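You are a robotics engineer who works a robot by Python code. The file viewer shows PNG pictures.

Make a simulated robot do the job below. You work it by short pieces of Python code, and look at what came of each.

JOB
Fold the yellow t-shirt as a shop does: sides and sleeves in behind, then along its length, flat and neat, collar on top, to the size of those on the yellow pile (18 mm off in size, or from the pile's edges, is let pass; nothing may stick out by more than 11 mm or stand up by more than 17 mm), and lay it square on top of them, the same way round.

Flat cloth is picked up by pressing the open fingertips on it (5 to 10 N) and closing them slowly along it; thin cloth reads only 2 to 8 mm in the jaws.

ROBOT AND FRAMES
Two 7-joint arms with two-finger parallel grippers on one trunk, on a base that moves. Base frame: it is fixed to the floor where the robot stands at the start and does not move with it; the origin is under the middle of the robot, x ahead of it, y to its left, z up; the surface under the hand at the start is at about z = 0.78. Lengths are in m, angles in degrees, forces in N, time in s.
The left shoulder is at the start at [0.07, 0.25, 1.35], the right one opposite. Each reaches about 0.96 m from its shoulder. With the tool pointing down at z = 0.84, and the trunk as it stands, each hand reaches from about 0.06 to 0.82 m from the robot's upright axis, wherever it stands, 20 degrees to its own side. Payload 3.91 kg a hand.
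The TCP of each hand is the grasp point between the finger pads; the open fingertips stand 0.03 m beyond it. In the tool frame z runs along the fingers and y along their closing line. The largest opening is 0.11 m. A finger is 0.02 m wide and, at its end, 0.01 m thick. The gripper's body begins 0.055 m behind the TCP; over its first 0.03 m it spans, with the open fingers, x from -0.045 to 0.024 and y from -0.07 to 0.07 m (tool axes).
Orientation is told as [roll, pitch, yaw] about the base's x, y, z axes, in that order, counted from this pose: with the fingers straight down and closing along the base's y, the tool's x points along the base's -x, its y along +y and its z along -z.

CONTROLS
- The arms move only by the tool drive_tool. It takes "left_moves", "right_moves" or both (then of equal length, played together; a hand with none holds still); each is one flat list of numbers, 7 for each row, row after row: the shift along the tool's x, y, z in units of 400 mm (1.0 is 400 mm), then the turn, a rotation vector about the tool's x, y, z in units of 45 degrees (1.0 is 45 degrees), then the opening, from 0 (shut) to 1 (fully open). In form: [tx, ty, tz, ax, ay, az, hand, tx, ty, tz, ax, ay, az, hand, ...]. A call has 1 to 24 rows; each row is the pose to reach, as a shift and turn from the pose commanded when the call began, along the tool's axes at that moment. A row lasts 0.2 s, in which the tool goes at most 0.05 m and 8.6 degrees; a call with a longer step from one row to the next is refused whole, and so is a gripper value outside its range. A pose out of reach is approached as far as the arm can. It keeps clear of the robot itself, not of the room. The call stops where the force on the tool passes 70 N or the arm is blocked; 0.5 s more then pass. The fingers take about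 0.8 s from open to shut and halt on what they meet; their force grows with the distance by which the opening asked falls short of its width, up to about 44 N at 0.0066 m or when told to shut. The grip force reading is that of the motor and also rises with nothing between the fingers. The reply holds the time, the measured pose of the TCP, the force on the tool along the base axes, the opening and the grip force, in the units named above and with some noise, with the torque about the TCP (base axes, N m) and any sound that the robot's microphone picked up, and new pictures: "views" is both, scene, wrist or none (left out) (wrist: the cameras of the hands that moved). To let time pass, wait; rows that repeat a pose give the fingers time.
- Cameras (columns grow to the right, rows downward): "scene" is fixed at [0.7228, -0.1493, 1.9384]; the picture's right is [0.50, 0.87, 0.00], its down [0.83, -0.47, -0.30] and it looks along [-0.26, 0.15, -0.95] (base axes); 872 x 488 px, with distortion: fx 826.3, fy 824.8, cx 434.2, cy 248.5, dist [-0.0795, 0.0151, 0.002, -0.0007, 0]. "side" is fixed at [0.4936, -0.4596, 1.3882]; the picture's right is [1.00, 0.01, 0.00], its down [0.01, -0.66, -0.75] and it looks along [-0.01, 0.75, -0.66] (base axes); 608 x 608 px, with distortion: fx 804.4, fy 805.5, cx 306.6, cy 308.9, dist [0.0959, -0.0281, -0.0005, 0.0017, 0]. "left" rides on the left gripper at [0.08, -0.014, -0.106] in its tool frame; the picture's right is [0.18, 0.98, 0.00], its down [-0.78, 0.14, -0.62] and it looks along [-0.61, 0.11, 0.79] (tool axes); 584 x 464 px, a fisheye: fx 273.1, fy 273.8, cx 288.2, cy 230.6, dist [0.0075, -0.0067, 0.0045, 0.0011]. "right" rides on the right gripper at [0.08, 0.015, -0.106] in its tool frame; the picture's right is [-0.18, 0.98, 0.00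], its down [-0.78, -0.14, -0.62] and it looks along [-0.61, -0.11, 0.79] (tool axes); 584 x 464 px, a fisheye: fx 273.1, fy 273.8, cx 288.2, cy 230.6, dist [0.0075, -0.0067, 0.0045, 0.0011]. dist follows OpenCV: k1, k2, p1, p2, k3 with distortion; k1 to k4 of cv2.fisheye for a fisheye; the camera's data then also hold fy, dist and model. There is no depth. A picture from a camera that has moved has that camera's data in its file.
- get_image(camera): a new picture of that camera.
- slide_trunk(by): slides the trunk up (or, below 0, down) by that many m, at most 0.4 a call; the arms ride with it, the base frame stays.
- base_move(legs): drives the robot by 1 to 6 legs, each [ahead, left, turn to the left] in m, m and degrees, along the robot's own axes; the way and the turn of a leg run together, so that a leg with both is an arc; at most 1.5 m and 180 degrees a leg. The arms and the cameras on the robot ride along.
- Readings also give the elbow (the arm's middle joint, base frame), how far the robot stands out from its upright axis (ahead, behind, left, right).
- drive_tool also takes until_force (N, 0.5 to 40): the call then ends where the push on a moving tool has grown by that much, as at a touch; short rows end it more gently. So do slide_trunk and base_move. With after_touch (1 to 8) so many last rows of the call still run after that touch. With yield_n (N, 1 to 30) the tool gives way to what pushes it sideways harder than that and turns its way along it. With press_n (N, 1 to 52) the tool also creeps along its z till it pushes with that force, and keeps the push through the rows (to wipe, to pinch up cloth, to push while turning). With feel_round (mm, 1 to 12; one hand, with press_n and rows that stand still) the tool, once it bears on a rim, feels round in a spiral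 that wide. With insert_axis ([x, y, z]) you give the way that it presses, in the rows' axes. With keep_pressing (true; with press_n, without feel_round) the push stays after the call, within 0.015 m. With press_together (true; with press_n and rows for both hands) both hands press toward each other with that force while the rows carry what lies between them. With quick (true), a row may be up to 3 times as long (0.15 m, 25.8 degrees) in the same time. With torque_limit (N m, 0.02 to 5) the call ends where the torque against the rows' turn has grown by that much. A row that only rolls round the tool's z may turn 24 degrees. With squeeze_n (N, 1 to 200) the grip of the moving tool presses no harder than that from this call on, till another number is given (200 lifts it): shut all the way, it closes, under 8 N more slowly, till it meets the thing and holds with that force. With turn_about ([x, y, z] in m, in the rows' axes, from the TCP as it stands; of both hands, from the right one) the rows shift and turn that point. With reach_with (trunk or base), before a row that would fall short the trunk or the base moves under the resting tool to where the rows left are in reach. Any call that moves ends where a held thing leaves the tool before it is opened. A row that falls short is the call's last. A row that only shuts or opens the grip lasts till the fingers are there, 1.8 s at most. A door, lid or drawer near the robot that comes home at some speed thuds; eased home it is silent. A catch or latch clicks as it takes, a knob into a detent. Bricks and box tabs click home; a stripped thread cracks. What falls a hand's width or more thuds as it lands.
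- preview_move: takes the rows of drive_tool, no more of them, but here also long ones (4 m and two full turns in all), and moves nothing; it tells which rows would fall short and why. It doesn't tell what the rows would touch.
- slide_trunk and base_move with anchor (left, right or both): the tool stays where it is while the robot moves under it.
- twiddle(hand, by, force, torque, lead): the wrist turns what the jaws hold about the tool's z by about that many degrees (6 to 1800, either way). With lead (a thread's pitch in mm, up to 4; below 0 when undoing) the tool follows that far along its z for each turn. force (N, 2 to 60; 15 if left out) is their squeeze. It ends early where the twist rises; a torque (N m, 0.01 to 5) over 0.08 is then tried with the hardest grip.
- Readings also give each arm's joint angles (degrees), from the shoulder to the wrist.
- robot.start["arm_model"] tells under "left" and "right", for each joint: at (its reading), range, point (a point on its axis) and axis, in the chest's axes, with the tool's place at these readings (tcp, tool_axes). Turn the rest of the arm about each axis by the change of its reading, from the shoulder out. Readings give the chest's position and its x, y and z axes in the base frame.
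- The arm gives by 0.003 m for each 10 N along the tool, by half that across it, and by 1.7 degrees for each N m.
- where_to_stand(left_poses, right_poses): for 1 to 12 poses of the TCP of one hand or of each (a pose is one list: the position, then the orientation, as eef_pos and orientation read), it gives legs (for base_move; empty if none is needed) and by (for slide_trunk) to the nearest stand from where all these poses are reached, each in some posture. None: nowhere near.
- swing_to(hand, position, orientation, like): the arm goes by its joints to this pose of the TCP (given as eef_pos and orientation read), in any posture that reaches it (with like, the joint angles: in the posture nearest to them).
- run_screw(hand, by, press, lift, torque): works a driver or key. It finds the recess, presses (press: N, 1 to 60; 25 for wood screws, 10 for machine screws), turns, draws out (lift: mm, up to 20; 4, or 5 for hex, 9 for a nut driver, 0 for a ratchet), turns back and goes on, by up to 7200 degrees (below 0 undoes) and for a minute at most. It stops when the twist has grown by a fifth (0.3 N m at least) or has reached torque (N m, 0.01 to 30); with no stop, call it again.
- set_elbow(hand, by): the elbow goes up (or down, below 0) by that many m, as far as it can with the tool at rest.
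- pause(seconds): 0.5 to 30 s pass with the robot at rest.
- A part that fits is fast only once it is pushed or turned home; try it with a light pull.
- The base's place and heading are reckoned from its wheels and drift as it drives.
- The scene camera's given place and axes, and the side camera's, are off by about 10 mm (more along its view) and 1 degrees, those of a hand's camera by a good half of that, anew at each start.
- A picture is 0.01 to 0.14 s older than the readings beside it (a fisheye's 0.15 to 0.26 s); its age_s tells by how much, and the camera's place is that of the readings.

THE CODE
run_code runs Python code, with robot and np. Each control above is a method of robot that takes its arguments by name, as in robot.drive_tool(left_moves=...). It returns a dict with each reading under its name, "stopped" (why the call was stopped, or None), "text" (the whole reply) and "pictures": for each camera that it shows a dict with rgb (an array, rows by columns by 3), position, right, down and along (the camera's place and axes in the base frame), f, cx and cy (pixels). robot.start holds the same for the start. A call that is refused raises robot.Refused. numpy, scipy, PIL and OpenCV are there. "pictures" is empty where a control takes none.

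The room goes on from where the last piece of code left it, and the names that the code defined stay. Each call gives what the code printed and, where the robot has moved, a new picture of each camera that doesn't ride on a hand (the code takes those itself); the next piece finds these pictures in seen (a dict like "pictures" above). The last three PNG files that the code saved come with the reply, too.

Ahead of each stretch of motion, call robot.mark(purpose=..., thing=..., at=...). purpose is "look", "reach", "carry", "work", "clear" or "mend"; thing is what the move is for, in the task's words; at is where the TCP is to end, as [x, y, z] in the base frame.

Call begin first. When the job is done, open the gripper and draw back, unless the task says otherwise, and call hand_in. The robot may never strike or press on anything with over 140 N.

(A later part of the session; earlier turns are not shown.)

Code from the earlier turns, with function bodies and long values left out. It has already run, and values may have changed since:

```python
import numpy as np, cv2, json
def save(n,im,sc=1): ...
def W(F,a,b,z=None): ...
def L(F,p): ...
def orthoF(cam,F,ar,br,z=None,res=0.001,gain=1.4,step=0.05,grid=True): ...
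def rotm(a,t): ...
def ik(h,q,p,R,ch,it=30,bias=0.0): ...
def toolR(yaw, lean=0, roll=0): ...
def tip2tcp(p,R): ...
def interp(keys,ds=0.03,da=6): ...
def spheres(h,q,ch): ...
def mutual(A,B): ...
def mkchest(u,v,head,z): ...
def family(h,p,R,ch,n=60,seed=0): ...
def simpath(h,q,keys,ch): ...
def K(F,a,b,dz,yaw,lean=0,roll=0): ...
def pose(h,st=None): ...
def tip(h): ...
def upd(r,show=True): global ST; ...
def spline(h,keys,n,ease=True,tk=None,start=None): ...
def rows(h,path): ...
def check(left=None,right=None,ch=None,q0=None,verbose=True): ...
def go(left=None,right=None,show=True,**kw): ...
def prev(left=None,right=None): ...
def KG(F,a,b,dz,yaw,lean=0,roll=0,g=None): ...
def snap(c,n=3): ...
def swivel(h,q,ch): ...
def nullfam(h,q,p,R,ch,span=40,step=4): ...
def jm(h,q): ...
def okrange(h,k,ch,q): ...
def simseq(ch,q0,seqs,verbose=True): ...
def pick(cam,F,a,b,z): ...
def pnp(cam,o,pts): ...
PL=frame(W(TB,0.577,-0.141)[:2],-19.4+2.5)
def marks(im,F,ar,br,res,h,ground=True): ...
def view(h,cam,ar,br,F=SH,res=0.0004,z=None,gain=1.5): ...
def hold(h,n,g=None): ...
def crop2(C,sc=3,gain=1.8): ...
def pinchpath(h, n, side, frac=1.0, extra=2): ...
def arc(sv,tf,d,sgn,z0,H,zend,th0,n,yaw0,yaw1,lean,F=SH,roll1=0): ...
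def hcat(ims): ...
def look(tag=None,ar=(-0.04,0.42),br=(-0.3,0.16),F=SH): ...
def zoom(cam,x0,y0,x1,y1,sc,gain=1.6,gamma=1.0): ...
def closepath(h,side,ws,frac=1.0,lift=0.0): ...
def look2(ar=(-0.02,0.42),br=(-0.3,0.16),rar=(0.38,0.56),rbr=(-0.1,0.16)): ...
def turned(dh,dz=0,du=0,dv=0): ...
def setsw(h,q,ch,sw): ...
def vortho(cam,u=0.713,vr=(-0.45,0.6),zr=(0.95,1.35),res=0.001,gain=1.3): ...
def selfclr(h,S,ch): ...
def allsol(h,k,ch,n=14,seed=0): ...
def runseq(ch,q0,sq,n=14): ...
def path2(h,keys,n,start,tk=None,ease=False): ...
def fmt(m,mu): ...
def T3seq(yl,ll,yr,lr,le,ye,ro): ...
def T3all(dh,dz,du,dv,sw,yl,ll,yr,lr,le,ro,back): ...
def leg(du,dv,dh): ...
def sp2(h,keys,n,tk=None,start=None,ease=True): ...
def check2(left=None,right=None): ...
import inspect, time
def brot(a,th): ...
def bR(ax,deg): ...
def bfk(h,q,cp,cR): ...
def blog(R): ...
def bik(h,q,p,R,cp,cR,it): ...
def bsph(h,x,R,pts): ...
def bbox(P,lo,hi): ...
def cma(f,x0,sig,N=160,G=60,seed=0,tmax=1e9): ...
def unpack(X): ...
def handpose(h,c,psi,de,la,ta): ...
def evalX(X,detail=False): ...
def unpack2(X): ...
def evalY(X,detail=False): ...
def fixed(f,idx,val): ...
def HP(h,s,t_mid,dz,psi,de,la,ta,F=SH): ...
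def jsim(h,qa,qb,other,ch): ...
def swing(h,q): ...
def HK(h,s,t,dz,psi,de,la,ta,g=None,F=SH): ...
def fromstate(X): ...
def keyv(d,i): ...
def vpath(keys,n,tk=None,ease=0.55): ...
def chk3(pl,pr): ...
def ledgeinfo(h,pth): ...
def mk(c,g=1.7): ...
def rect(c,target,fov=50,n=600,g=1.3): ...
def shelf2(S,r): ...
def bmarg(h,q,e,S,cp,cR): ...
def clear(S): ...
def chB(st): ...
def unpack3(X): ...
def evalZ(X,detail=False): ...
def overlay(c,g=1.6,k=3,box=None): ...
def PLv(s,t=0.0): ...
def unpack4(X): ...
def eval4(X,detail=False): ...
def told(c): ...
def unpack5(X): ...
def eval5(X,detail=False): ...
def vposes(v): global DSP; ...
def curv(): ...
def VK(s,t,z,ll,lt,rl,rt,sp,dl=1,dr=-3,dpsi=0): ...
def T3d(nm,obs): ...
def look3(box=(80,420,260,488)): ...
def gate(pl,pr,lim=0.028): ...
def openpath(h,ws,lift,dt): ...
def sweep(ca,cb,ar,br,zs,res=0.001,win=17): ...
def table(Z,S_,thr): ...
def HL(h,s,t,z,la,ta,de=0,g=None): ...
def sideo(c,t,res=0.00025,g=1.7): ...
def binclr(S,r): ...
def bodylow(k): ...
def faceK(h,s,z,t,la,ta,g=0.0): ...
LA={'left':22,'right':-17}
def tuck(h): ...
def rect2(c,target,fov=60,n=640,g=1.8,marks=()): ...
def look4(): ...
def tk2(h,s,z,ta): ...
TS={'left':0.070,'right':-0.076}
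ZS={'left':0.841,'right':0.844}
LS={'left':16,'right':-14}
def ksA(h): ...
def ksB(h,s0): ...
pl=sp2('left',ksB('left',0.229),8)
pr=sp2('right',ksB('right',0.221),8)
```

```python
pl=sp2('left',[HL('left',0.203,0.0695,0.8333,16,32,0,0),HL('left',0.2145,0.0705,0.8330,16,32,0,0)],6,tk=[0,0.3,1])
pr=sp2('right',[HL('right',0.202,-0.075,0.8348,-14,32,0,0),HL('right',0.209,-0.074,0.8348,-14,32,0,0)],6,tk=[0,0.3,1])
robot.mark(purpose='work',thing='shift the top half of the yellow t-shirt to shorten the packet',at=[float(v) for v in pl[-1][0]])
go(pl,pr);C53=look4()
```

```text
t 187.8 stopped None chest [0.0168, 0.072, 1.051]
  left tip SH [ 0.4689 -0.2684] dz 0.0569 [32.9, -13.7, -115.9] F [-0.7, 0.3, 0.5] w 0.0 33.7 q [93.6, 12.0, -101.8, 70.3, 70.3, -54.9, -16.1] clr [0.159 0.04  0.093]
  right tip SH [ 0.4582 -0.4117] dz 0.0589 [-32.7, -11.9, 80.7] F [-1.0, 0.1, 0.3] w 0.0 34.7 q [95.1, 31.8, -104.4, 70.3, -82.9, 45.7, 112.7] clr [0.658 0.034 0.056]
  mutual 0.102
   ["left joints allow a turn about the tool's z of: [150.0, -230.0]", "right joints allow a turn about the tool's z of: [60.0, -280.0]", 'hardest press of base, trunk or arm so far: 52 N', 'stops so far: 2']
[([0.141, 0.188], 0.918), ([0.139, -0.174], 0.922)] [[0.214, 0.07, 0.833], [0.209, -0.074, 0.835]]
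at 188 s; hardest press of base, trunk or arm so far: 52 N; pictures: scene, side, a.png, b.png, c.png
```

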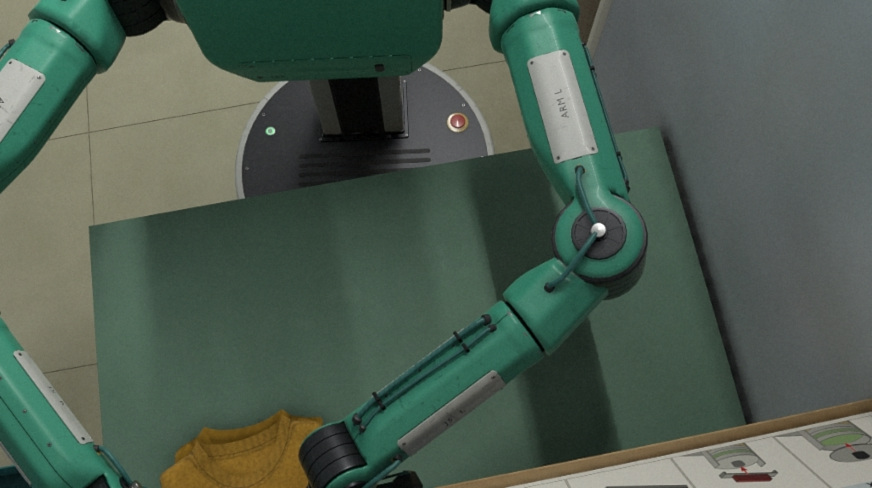

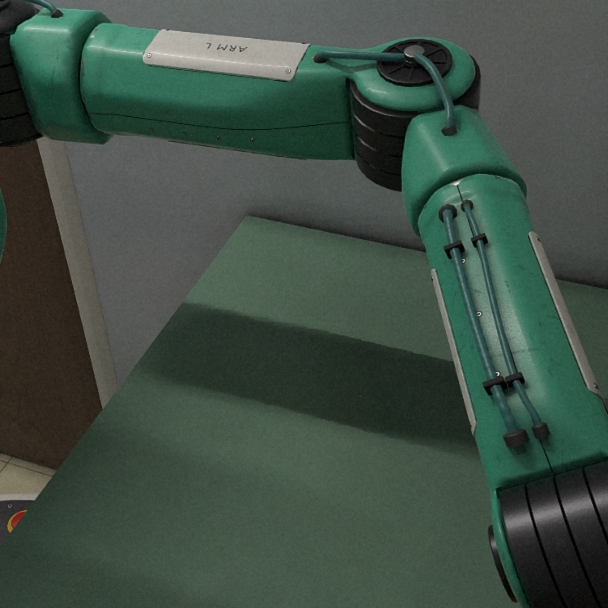

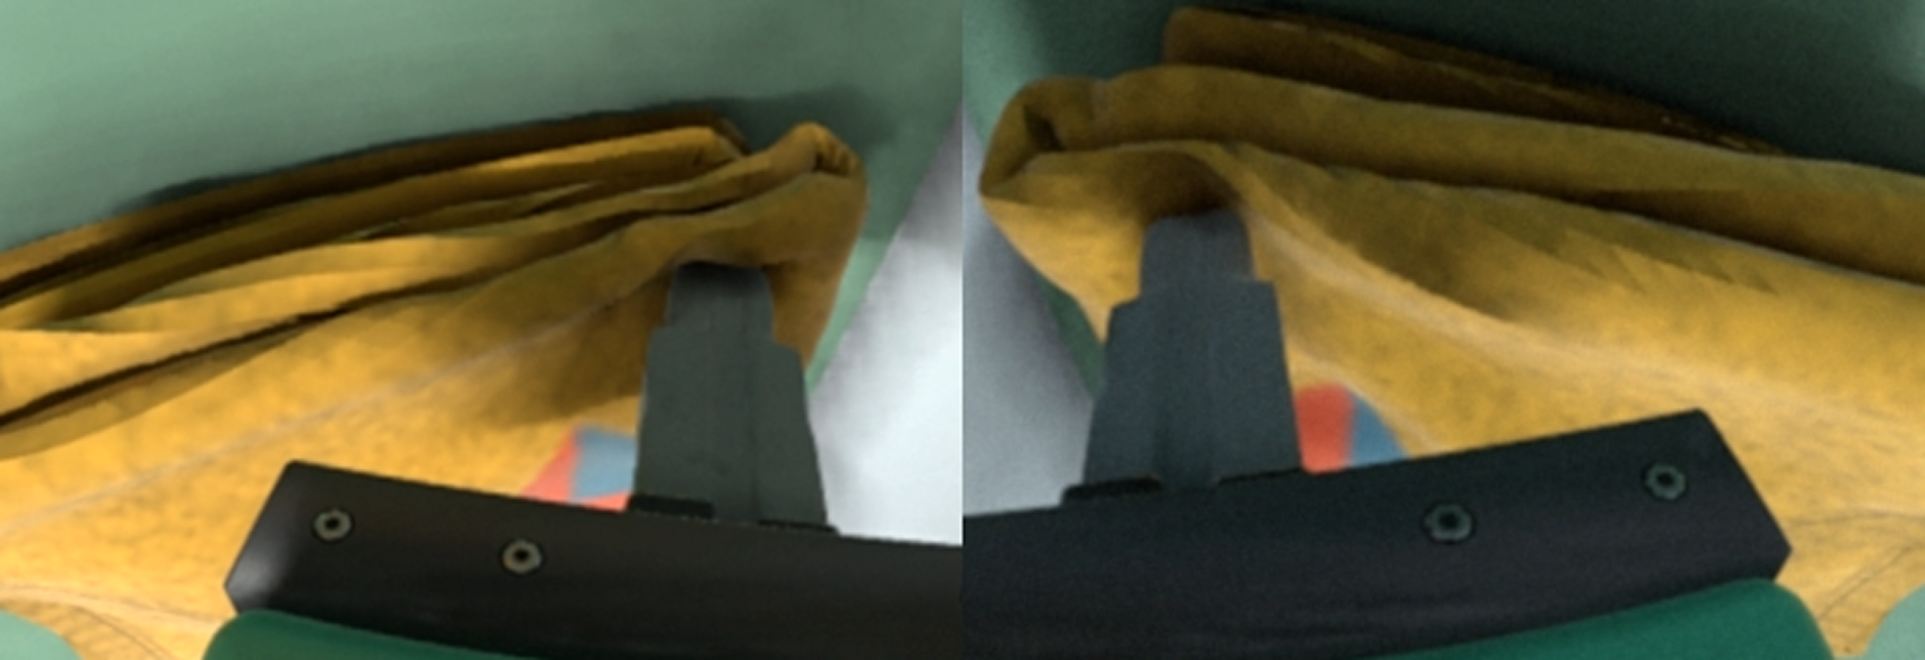

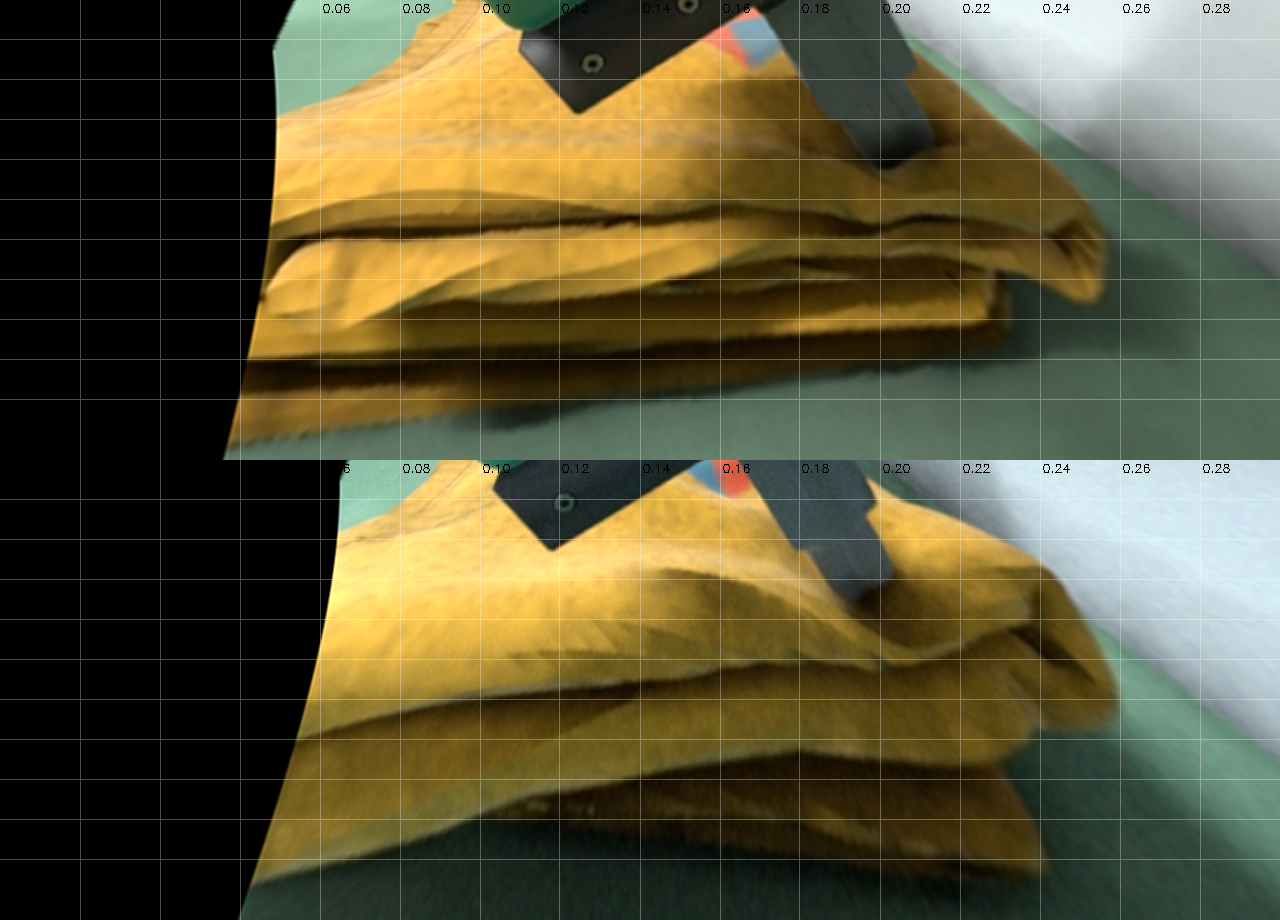

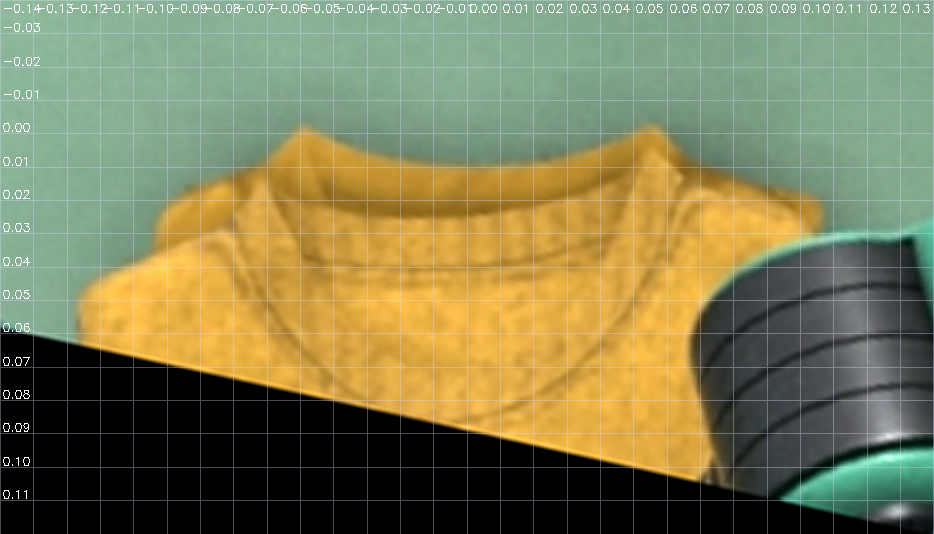

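```python
pl=sp2('left',[HL('left',0.2235,0.0705,0.8326,16,32,0,0)],4)
go(left=pl);C54=look4()
```

```text
t 188.8 stopped None chest [0.0169, 0.0719, 1.051]
  left tip SH [ 0.4793 -0.2683] dz 0.0568 [32.8, -13.7, -115.3] F [-0.5, 0.0, 0.3] w 0.0 34.1 q [93.2, 11.3, -101.3, 67.7, 71.1, -54.9, -17.7] clr [0.164 0.035 0.094]
  right tip SH [ 0.4583 -0.4118] dz 0.0590 [-32.8, -11.9, 80.7] F [-0.9, 0.1, 0.5] w 0.0 34.0 q [95.1, 31.8, -104.4, 70.3, -82.9, 45.7, 112.7] clr [0.658 0.034 0.056]
  mutual 0.103
   ["left joints allow a turn about the tool's z of: [150.0, -200.0]", 'hardest press of base, trunk or arm so far: 52 N', 'stops so far: 2']
[([0.15, 0.188], 0.919), ([0.139, -0.174], 0.922)] [[0.224, 0.07, 0.833], [0.209, -0.074, 0.835]]
at 190 s; hardest press of base, trunk or arm so far: 52 N; pictures: scene, side, a.png, b.png, c.png
```

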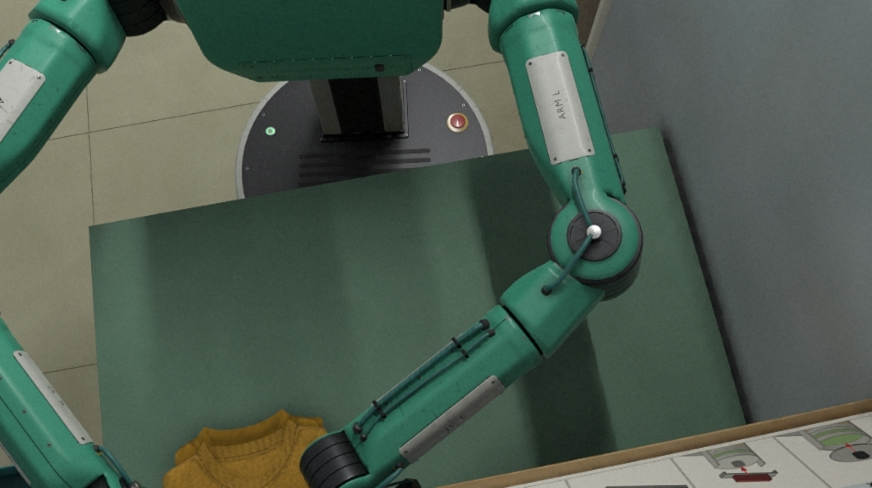

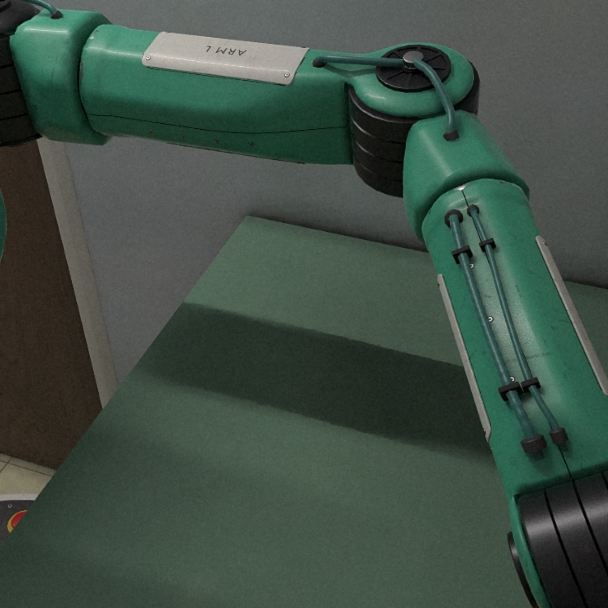

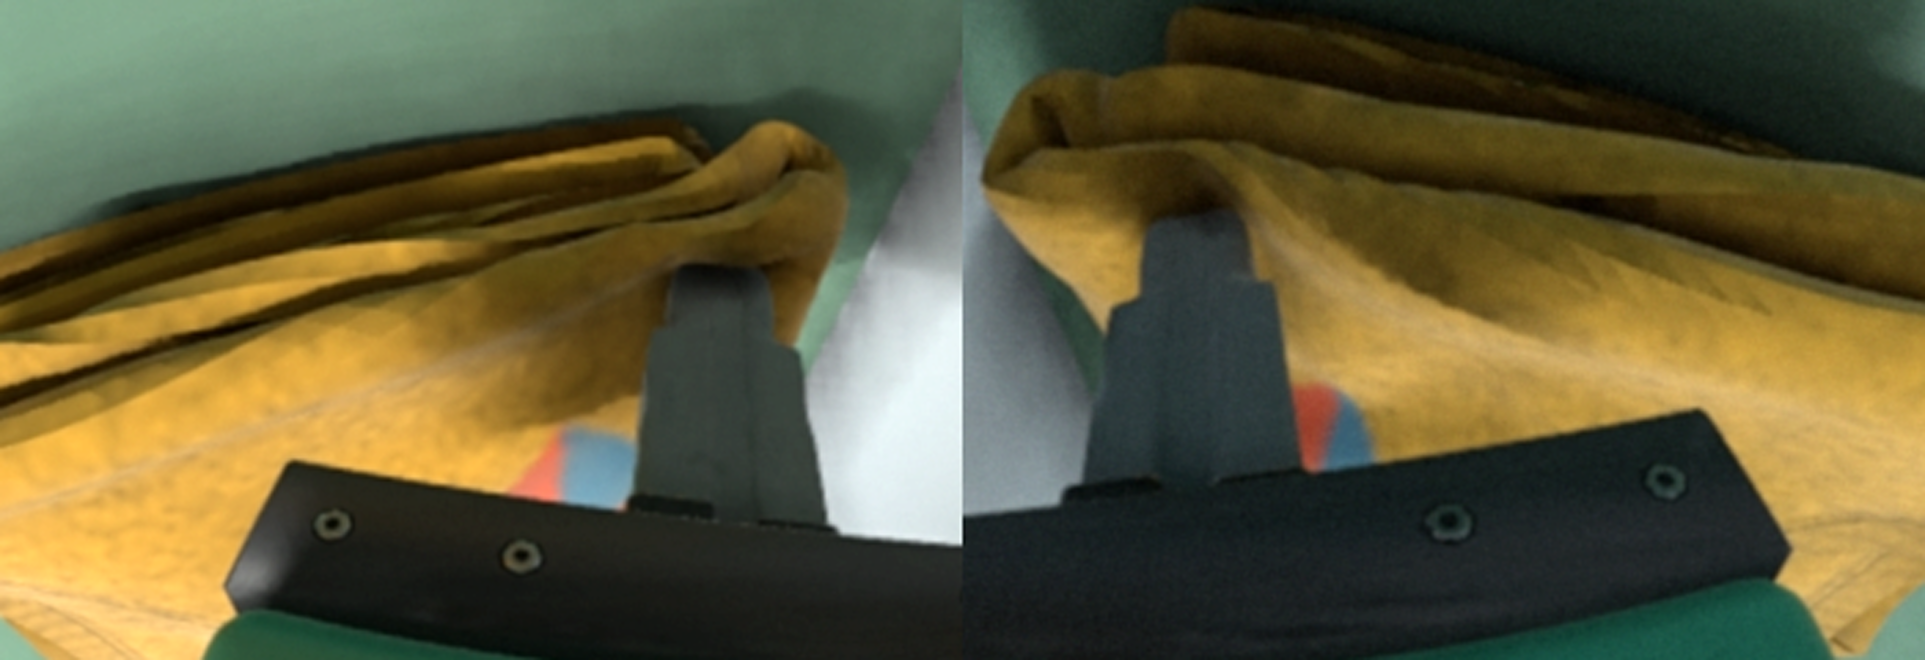

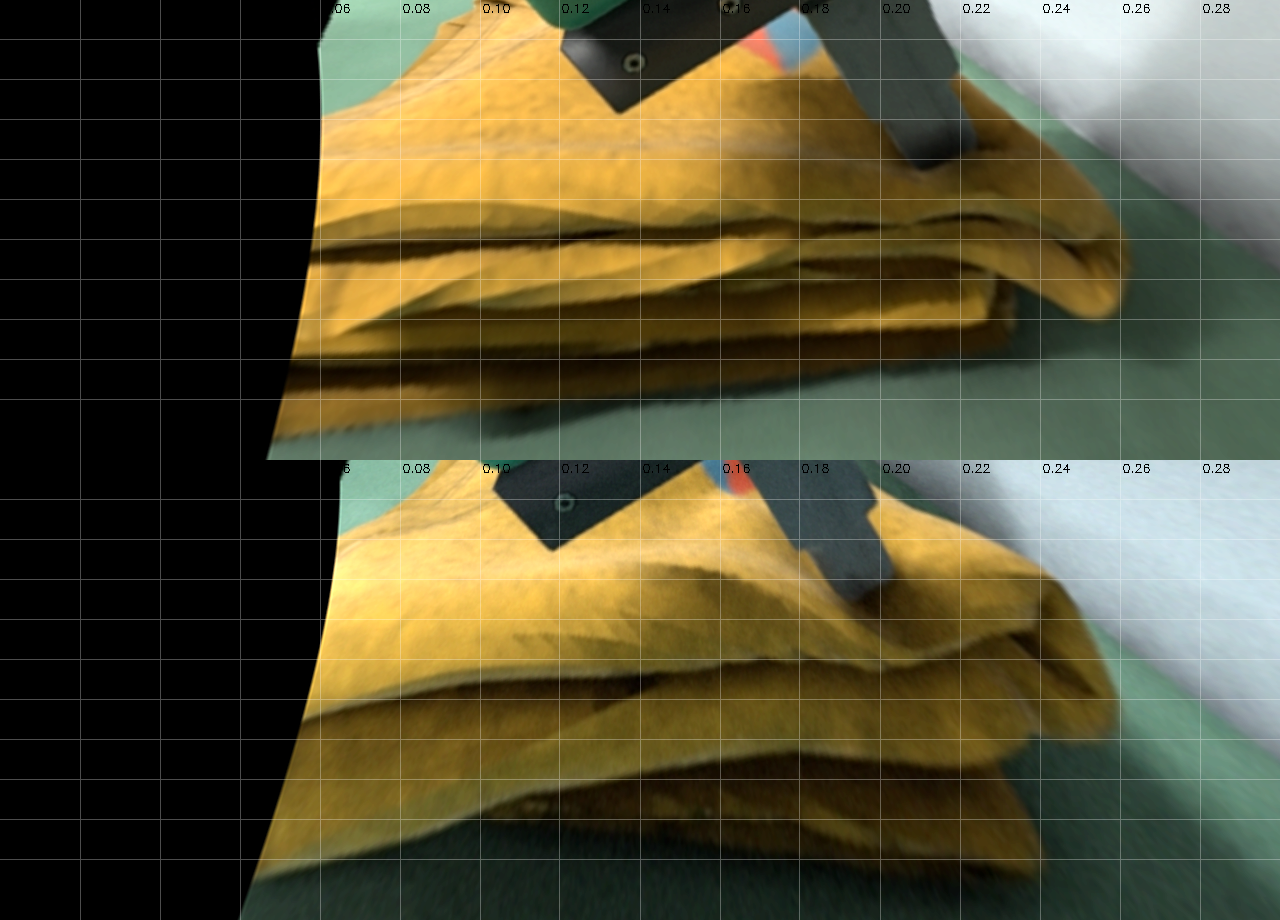

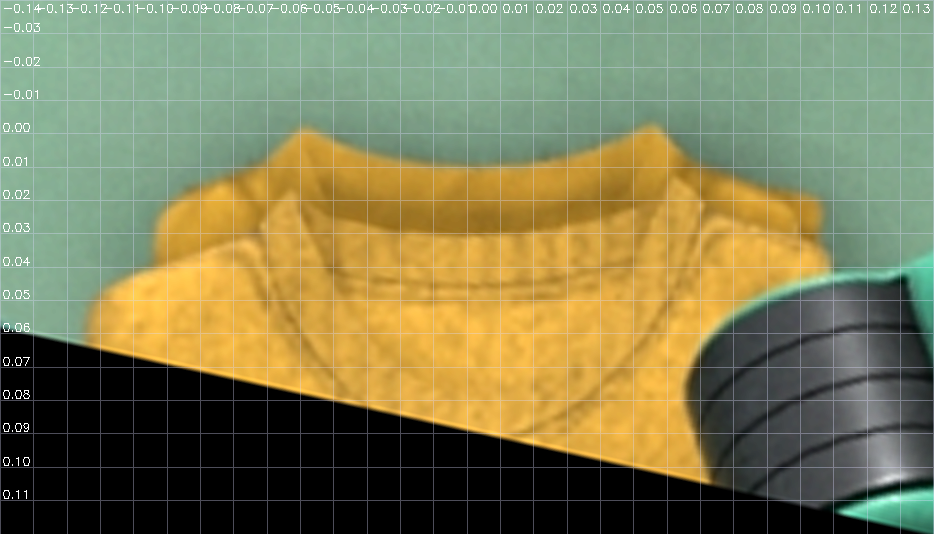

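```python
def HB(h,s,t,z,tilt,ta,g,yaw=None):
    yaw=(0 if h=='left' else 180) if yaw is None else yaw
    R=bR('z',PL['deg'])@bR('y',-ta)@bR('x',-tilt if h=='left' else tilt)@toolR(yaw)
    return (W(PL,s,t,z)-0.03*R[:,2],R,g)
kl=[HL('left',0.2235,0.0705,0.860,16,40,0,0),HB('left',0.15,0.095,0.882,20,26,0.02,-50),HB('left',0.08,0.112,0.868,22,8,0.032)]
kr=[HL('right',0.209,-0.074,0.864,-14,40,0,0),HB('right',0.14,-0.098,0.886,18,26,0.02,130),HB('right',0.076,-0.115,0.868,22,8,0.032)]
pl=sp2('left',kl,19,tk=[0,0.2,0.58,1],ease=False);pr=sp2('right',kr,19,tk=[0,0.2,0.58,1],ease=False)
chk3(pl,pr);ledgeinfo('left',pl);ledgeinfo('right',pr);print('body',min(bodylow(k) for k in pl),min(bodylow(k) for k in pr));prev(pl,pr)
```

```text
left step 0.013 7.4 err 0.000 wall/ledge/table [0.077 0.022 0.095] q [ 89.  24. -86.  88.  87. -70.  74.]
right step 0.012 5.9 err 0.000 wall/ledge/table [0.658 0.022 0.059] q [ 96.  43. -96.  77. -68.  73.  19.]
mutual 0.102
   left jm 34 el 67 self 0.057 dq 6
   right jm 41 el 70 self 0.097 dq 8
   side cam 0.261
left 13:0.035 13:0.035 13:0.036 13:0.036 13:0.029 13:0.024 13:0.022 13:0.023 13:0.025 13:0.029 13:0.032 13:0.033 13:0.034 13:0.035 13:0.035 13:0.036 13:0.037 13:0.038 13:0.040
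right 13:0.033 13:0.033 13:0.034 13:0.035 13:0.028 13:0.024 13:0.022 13:0.022 13:0.023 13:0.025 13:0.027 13:0.028 13:0.028 13:0.028 13:0.028 13:0.028 13:0.028 13:0.027 13:0.027
body 0.8661253148156315 0.8697135168629564
every row is in reach
at 193 s; hardest press of base, trunk or arm so far: 52 N; pictures: scene, side
```

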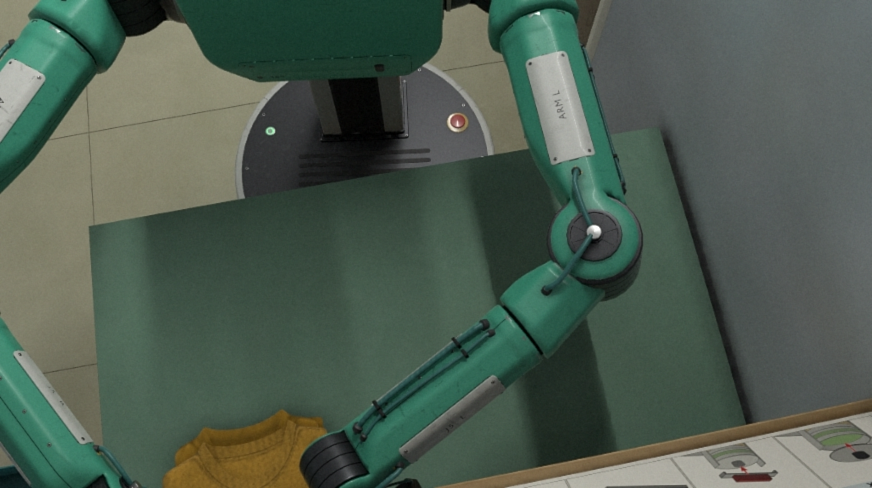

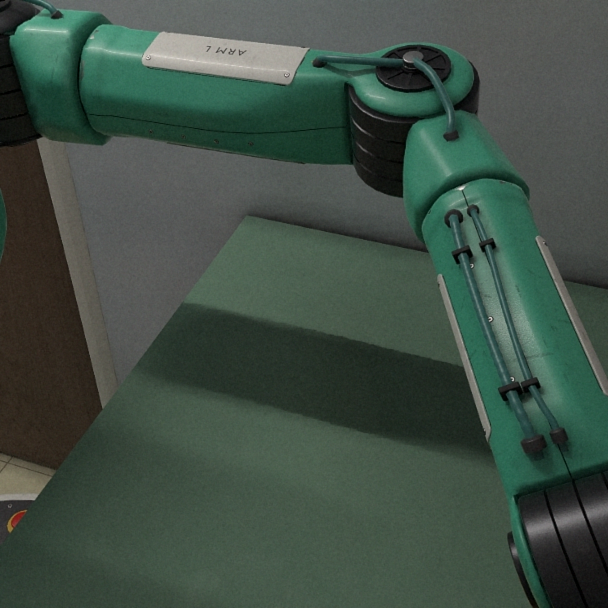

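```python
robot.mark(purpose='reach',thing='sides of the yellow t-shirt near the hem',at=[float(v) for v in HB('left',0.08,0.11,0.82,22,8,0.032)[0]])
go(pl,pr)
def look5(z=0.828):
    time.sleep(0.6)
    C={c:snap(c,4) for c in('left','right','scene')}
    save('a.png',np.clip(np.hstack([C['left']['rgb'][40:330,110:470],C['right']['rgb'][40:330,110:470]])*1.9,0,255).astype(np.uint8),2.65)
    ar=(-0.03,0.29);br=(-0.14,0.14)
    save('b.png',np.hstack([marks(orthoF(C[h],PL,ar,br,z=z,res=0.0004,step=0.02,gain=1.9),PL,ar,br,0.0004,h) for h in('left','right')]))
    save('c.png',orthoF(told(C['scene']),PL,(-0.04,0.12),(-0.14,0.14),z=0.828,res=0.0003,step=0.01,gain=1.9))
    print([(np.round(L(PL,C[c]['position']),3).tolist(),round(float(C[c]['position'][2]),3)) for c in('left','right')],[np.round([*L(PL,tip(h)),tip(h)[2]],3).tolist() for h in('left','right')])
    return C
C55=look5()
```

```text
t 197.4 stopped None chest [0.0169, 0.0718, 1.0524]
  left tip SH [ 0.3363 -0.2206] dz 0.0908 [-21.9, -8.4, -17.2] F [0.3, 0.0, 0.0] w 0.0304 0.1 q [89.4, 24.3, -86.4, 89.7, 86.7, -69.9, 74.8] clr [0.074 0.046 0.143]
  right tip SH [ 0.3233 -0.448 ] dz 0.0910 [-22.4, 8.1, 163.2] F [0.2, -0.2, 0.1] w 0.0319 0.1 q [95.0, 43.8, -95.4, 78.6, -68.1, 73.0, 19.0] clr [0.659 0.032 0.062]
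  mutual 0.168
   ["left joints allow a turn about the tool's z of: [240.0, -100.0]", "right joints allow a turn about the tool's z of: [160.0, -190.0]", 'hardest press of base, trunk or arm so far: 52 N', 'stops so far: 2']
[([-0.022, 0.149], 0.99), ([0.129, -0.177], 0.992)] [[0.08, 0.112, 0.867], [0.076, -0.115, 0.867]]
at 197 s; hardest press of base, trunk or arm so far: 52 N; pictures: scene, side, a.png, b.png, c.png
```

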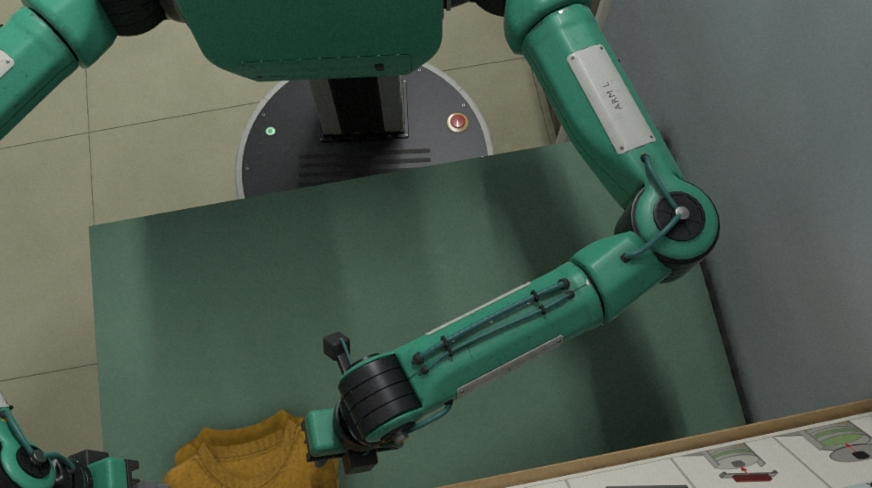

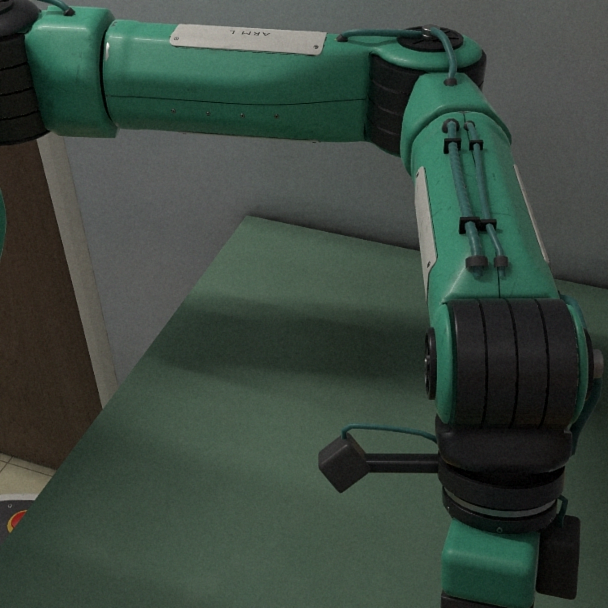

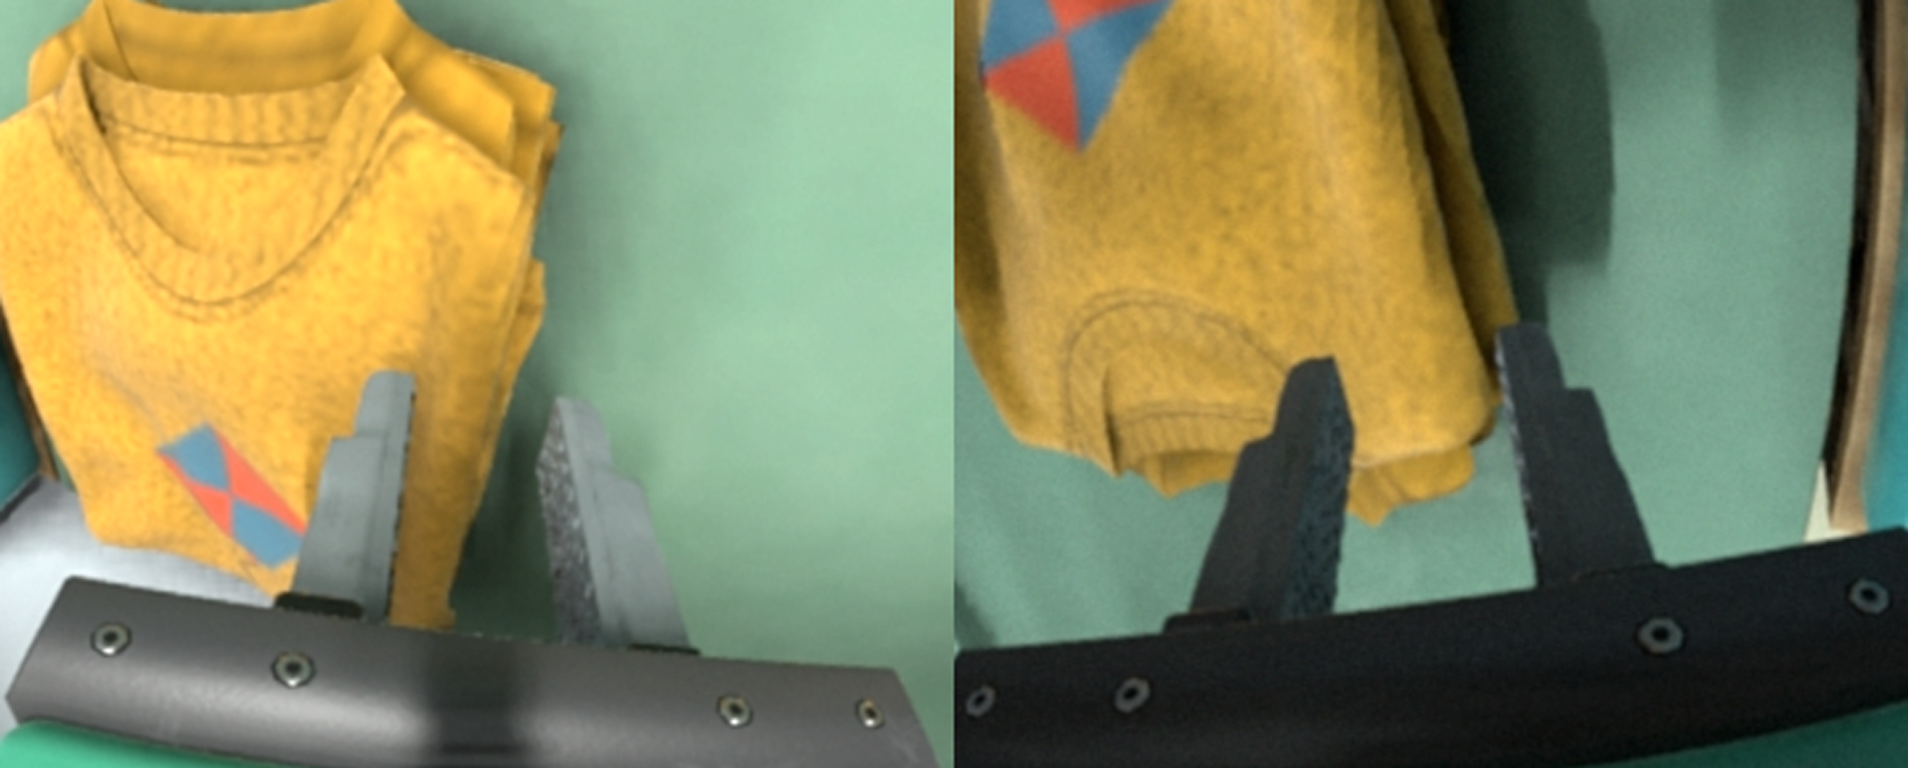

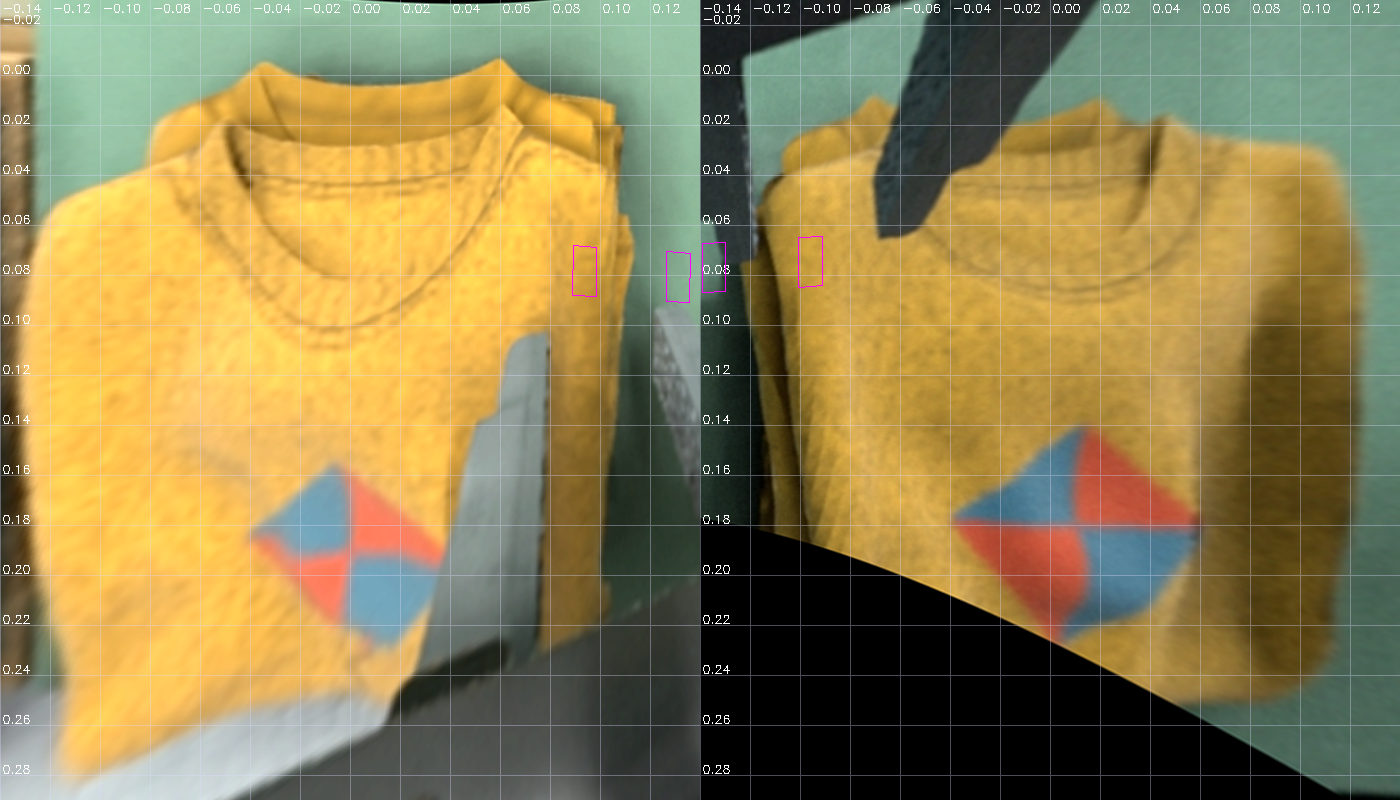

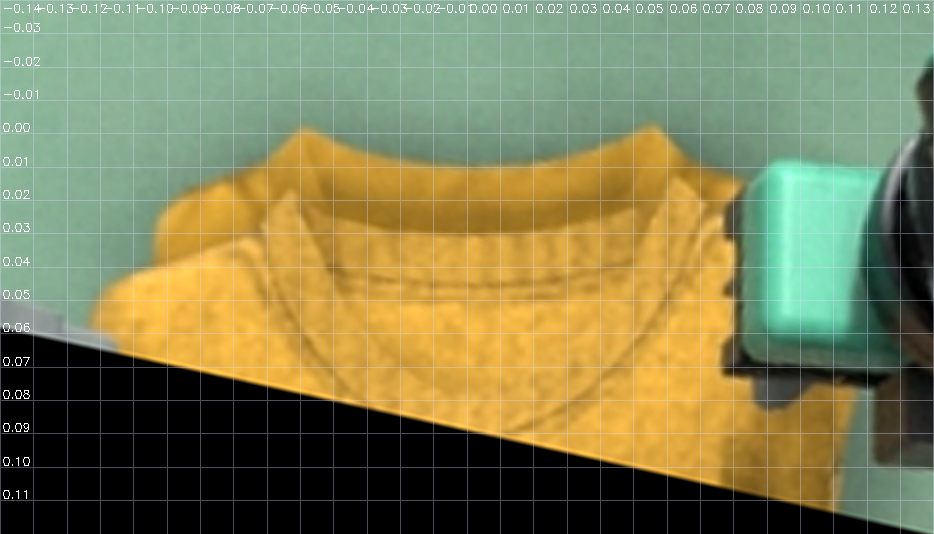

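```python
c22=np.cos(np.radians(22))
kl=[HB('left',0.08,0.095+0.016*c22,0.823,22,6,0.032)];kr=[HB('right',0.076,-0.096-0.018*c22,0.823,22,6,0.036)]
pl=sp2('left',kl,5);pr=sp2('right',kr,5);chk3(pl,pr)
go(pl,pr)
robot.mark(purpose='work',thing='pinch the sides of the yellow t-shirt near the hem',at=[float(v) for v in pl[-1][0]])
go(hold('left',5),hold('right',5),press_n=3)
C56=look5()
```

```text
left step 0.011 0.6 err 0.000 wall/ledge/table [0.077 0.043 0.097] q [ 86.  23. -88.  87.  86. -68.  73.]
right step 0.011 0.5 err 0.000 wall/ledge/table [0.659 0.03  0.021] q [ 92.  42. -97.  76. -69.  71.  18.]
mutual 0.161
   left jm 45 el 86 self 0.088 dq 0
   right jm 42 el 75 self 0.125 dq 0
   side cam 0.279
t 198.9 stopped None chest [0.0168, 0.072, 1.0525]
  left tip SH [ 0.3366 -0.2224] dz 0.0476 [-22.2, -6.2, -16.9] F [0.3, -0.1, 0.7] w 0.0304 0.5 q [85.4, 23.8, -87.0, 87.9, 85.6, -67.8, 73.8] clr [0.077 0.059 0.099]
  right tip SH [ 0.3245 -0.4453] dz 0.0474 [-21.7, 6.1, 162.8] F [0.2, -0.1, 0.6] w 0.035 0.2 q [91.8, 42.3, -96.5, 77.1, -69.3, 71.3, 18.9] clr [0.658 0.048 0.024]
  mutual 0.161
   ["left joints allow a turn about the tool's z of: [240.0, -100.0]", "right joints allow a turn about the tool's z of: [160.0, -190.0]", 'hardest press of base, trunk or arm so far: 52 N', 'stops so far: 2']
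t 200.3 stopped None chest [0.0166, 0.0721, 1.0525]
  left tip SH [ 0.337  -0.2236] dz 0.0458 [-22.3, -6.2, -16.8] F [0.6, 0.6, 1.9] w 0.0304 0.1 q [85.2, 23.6, -87.1, 87.7, 85.5, -67.6, 73.7] clr [0.078 0.06  0.097]
  right tip SH [ 0.3248 -0.4442] dz 0.0453 [-21.8, 6.1, 162.8] F [0.1, -1.2, 2.5] w 0.035 0.0 q [91.6, 42.2, -96.5, 77.0, -69.4, 71.1, 18.9] clr [0.658 0.049 0.023]
  mutual 0.159
   ['left_mean force: [0.37, 0.39, 1.29]', 'right_mean force: [0.12, -0.57, 1.38]', "left joints allow a turn about the tool's z of: [240.0, -100.0]", "right joints allow a turn about the tool's z of: [160.0, -190.0]", 'hardest press of base, trunk or arm so far: 52 N', 'stops so far: 2']
[([-0.016, 0.146], 0.948), ([0.134, -0.173], 0.946)] [[0.08, 0.109, 0.822], [0.077, -0.112, 0.821]]
at 200 s; hardest press of base, trunk or arm so far: 52 N; pictures: scene, side, a.png, b.png, c.png
```

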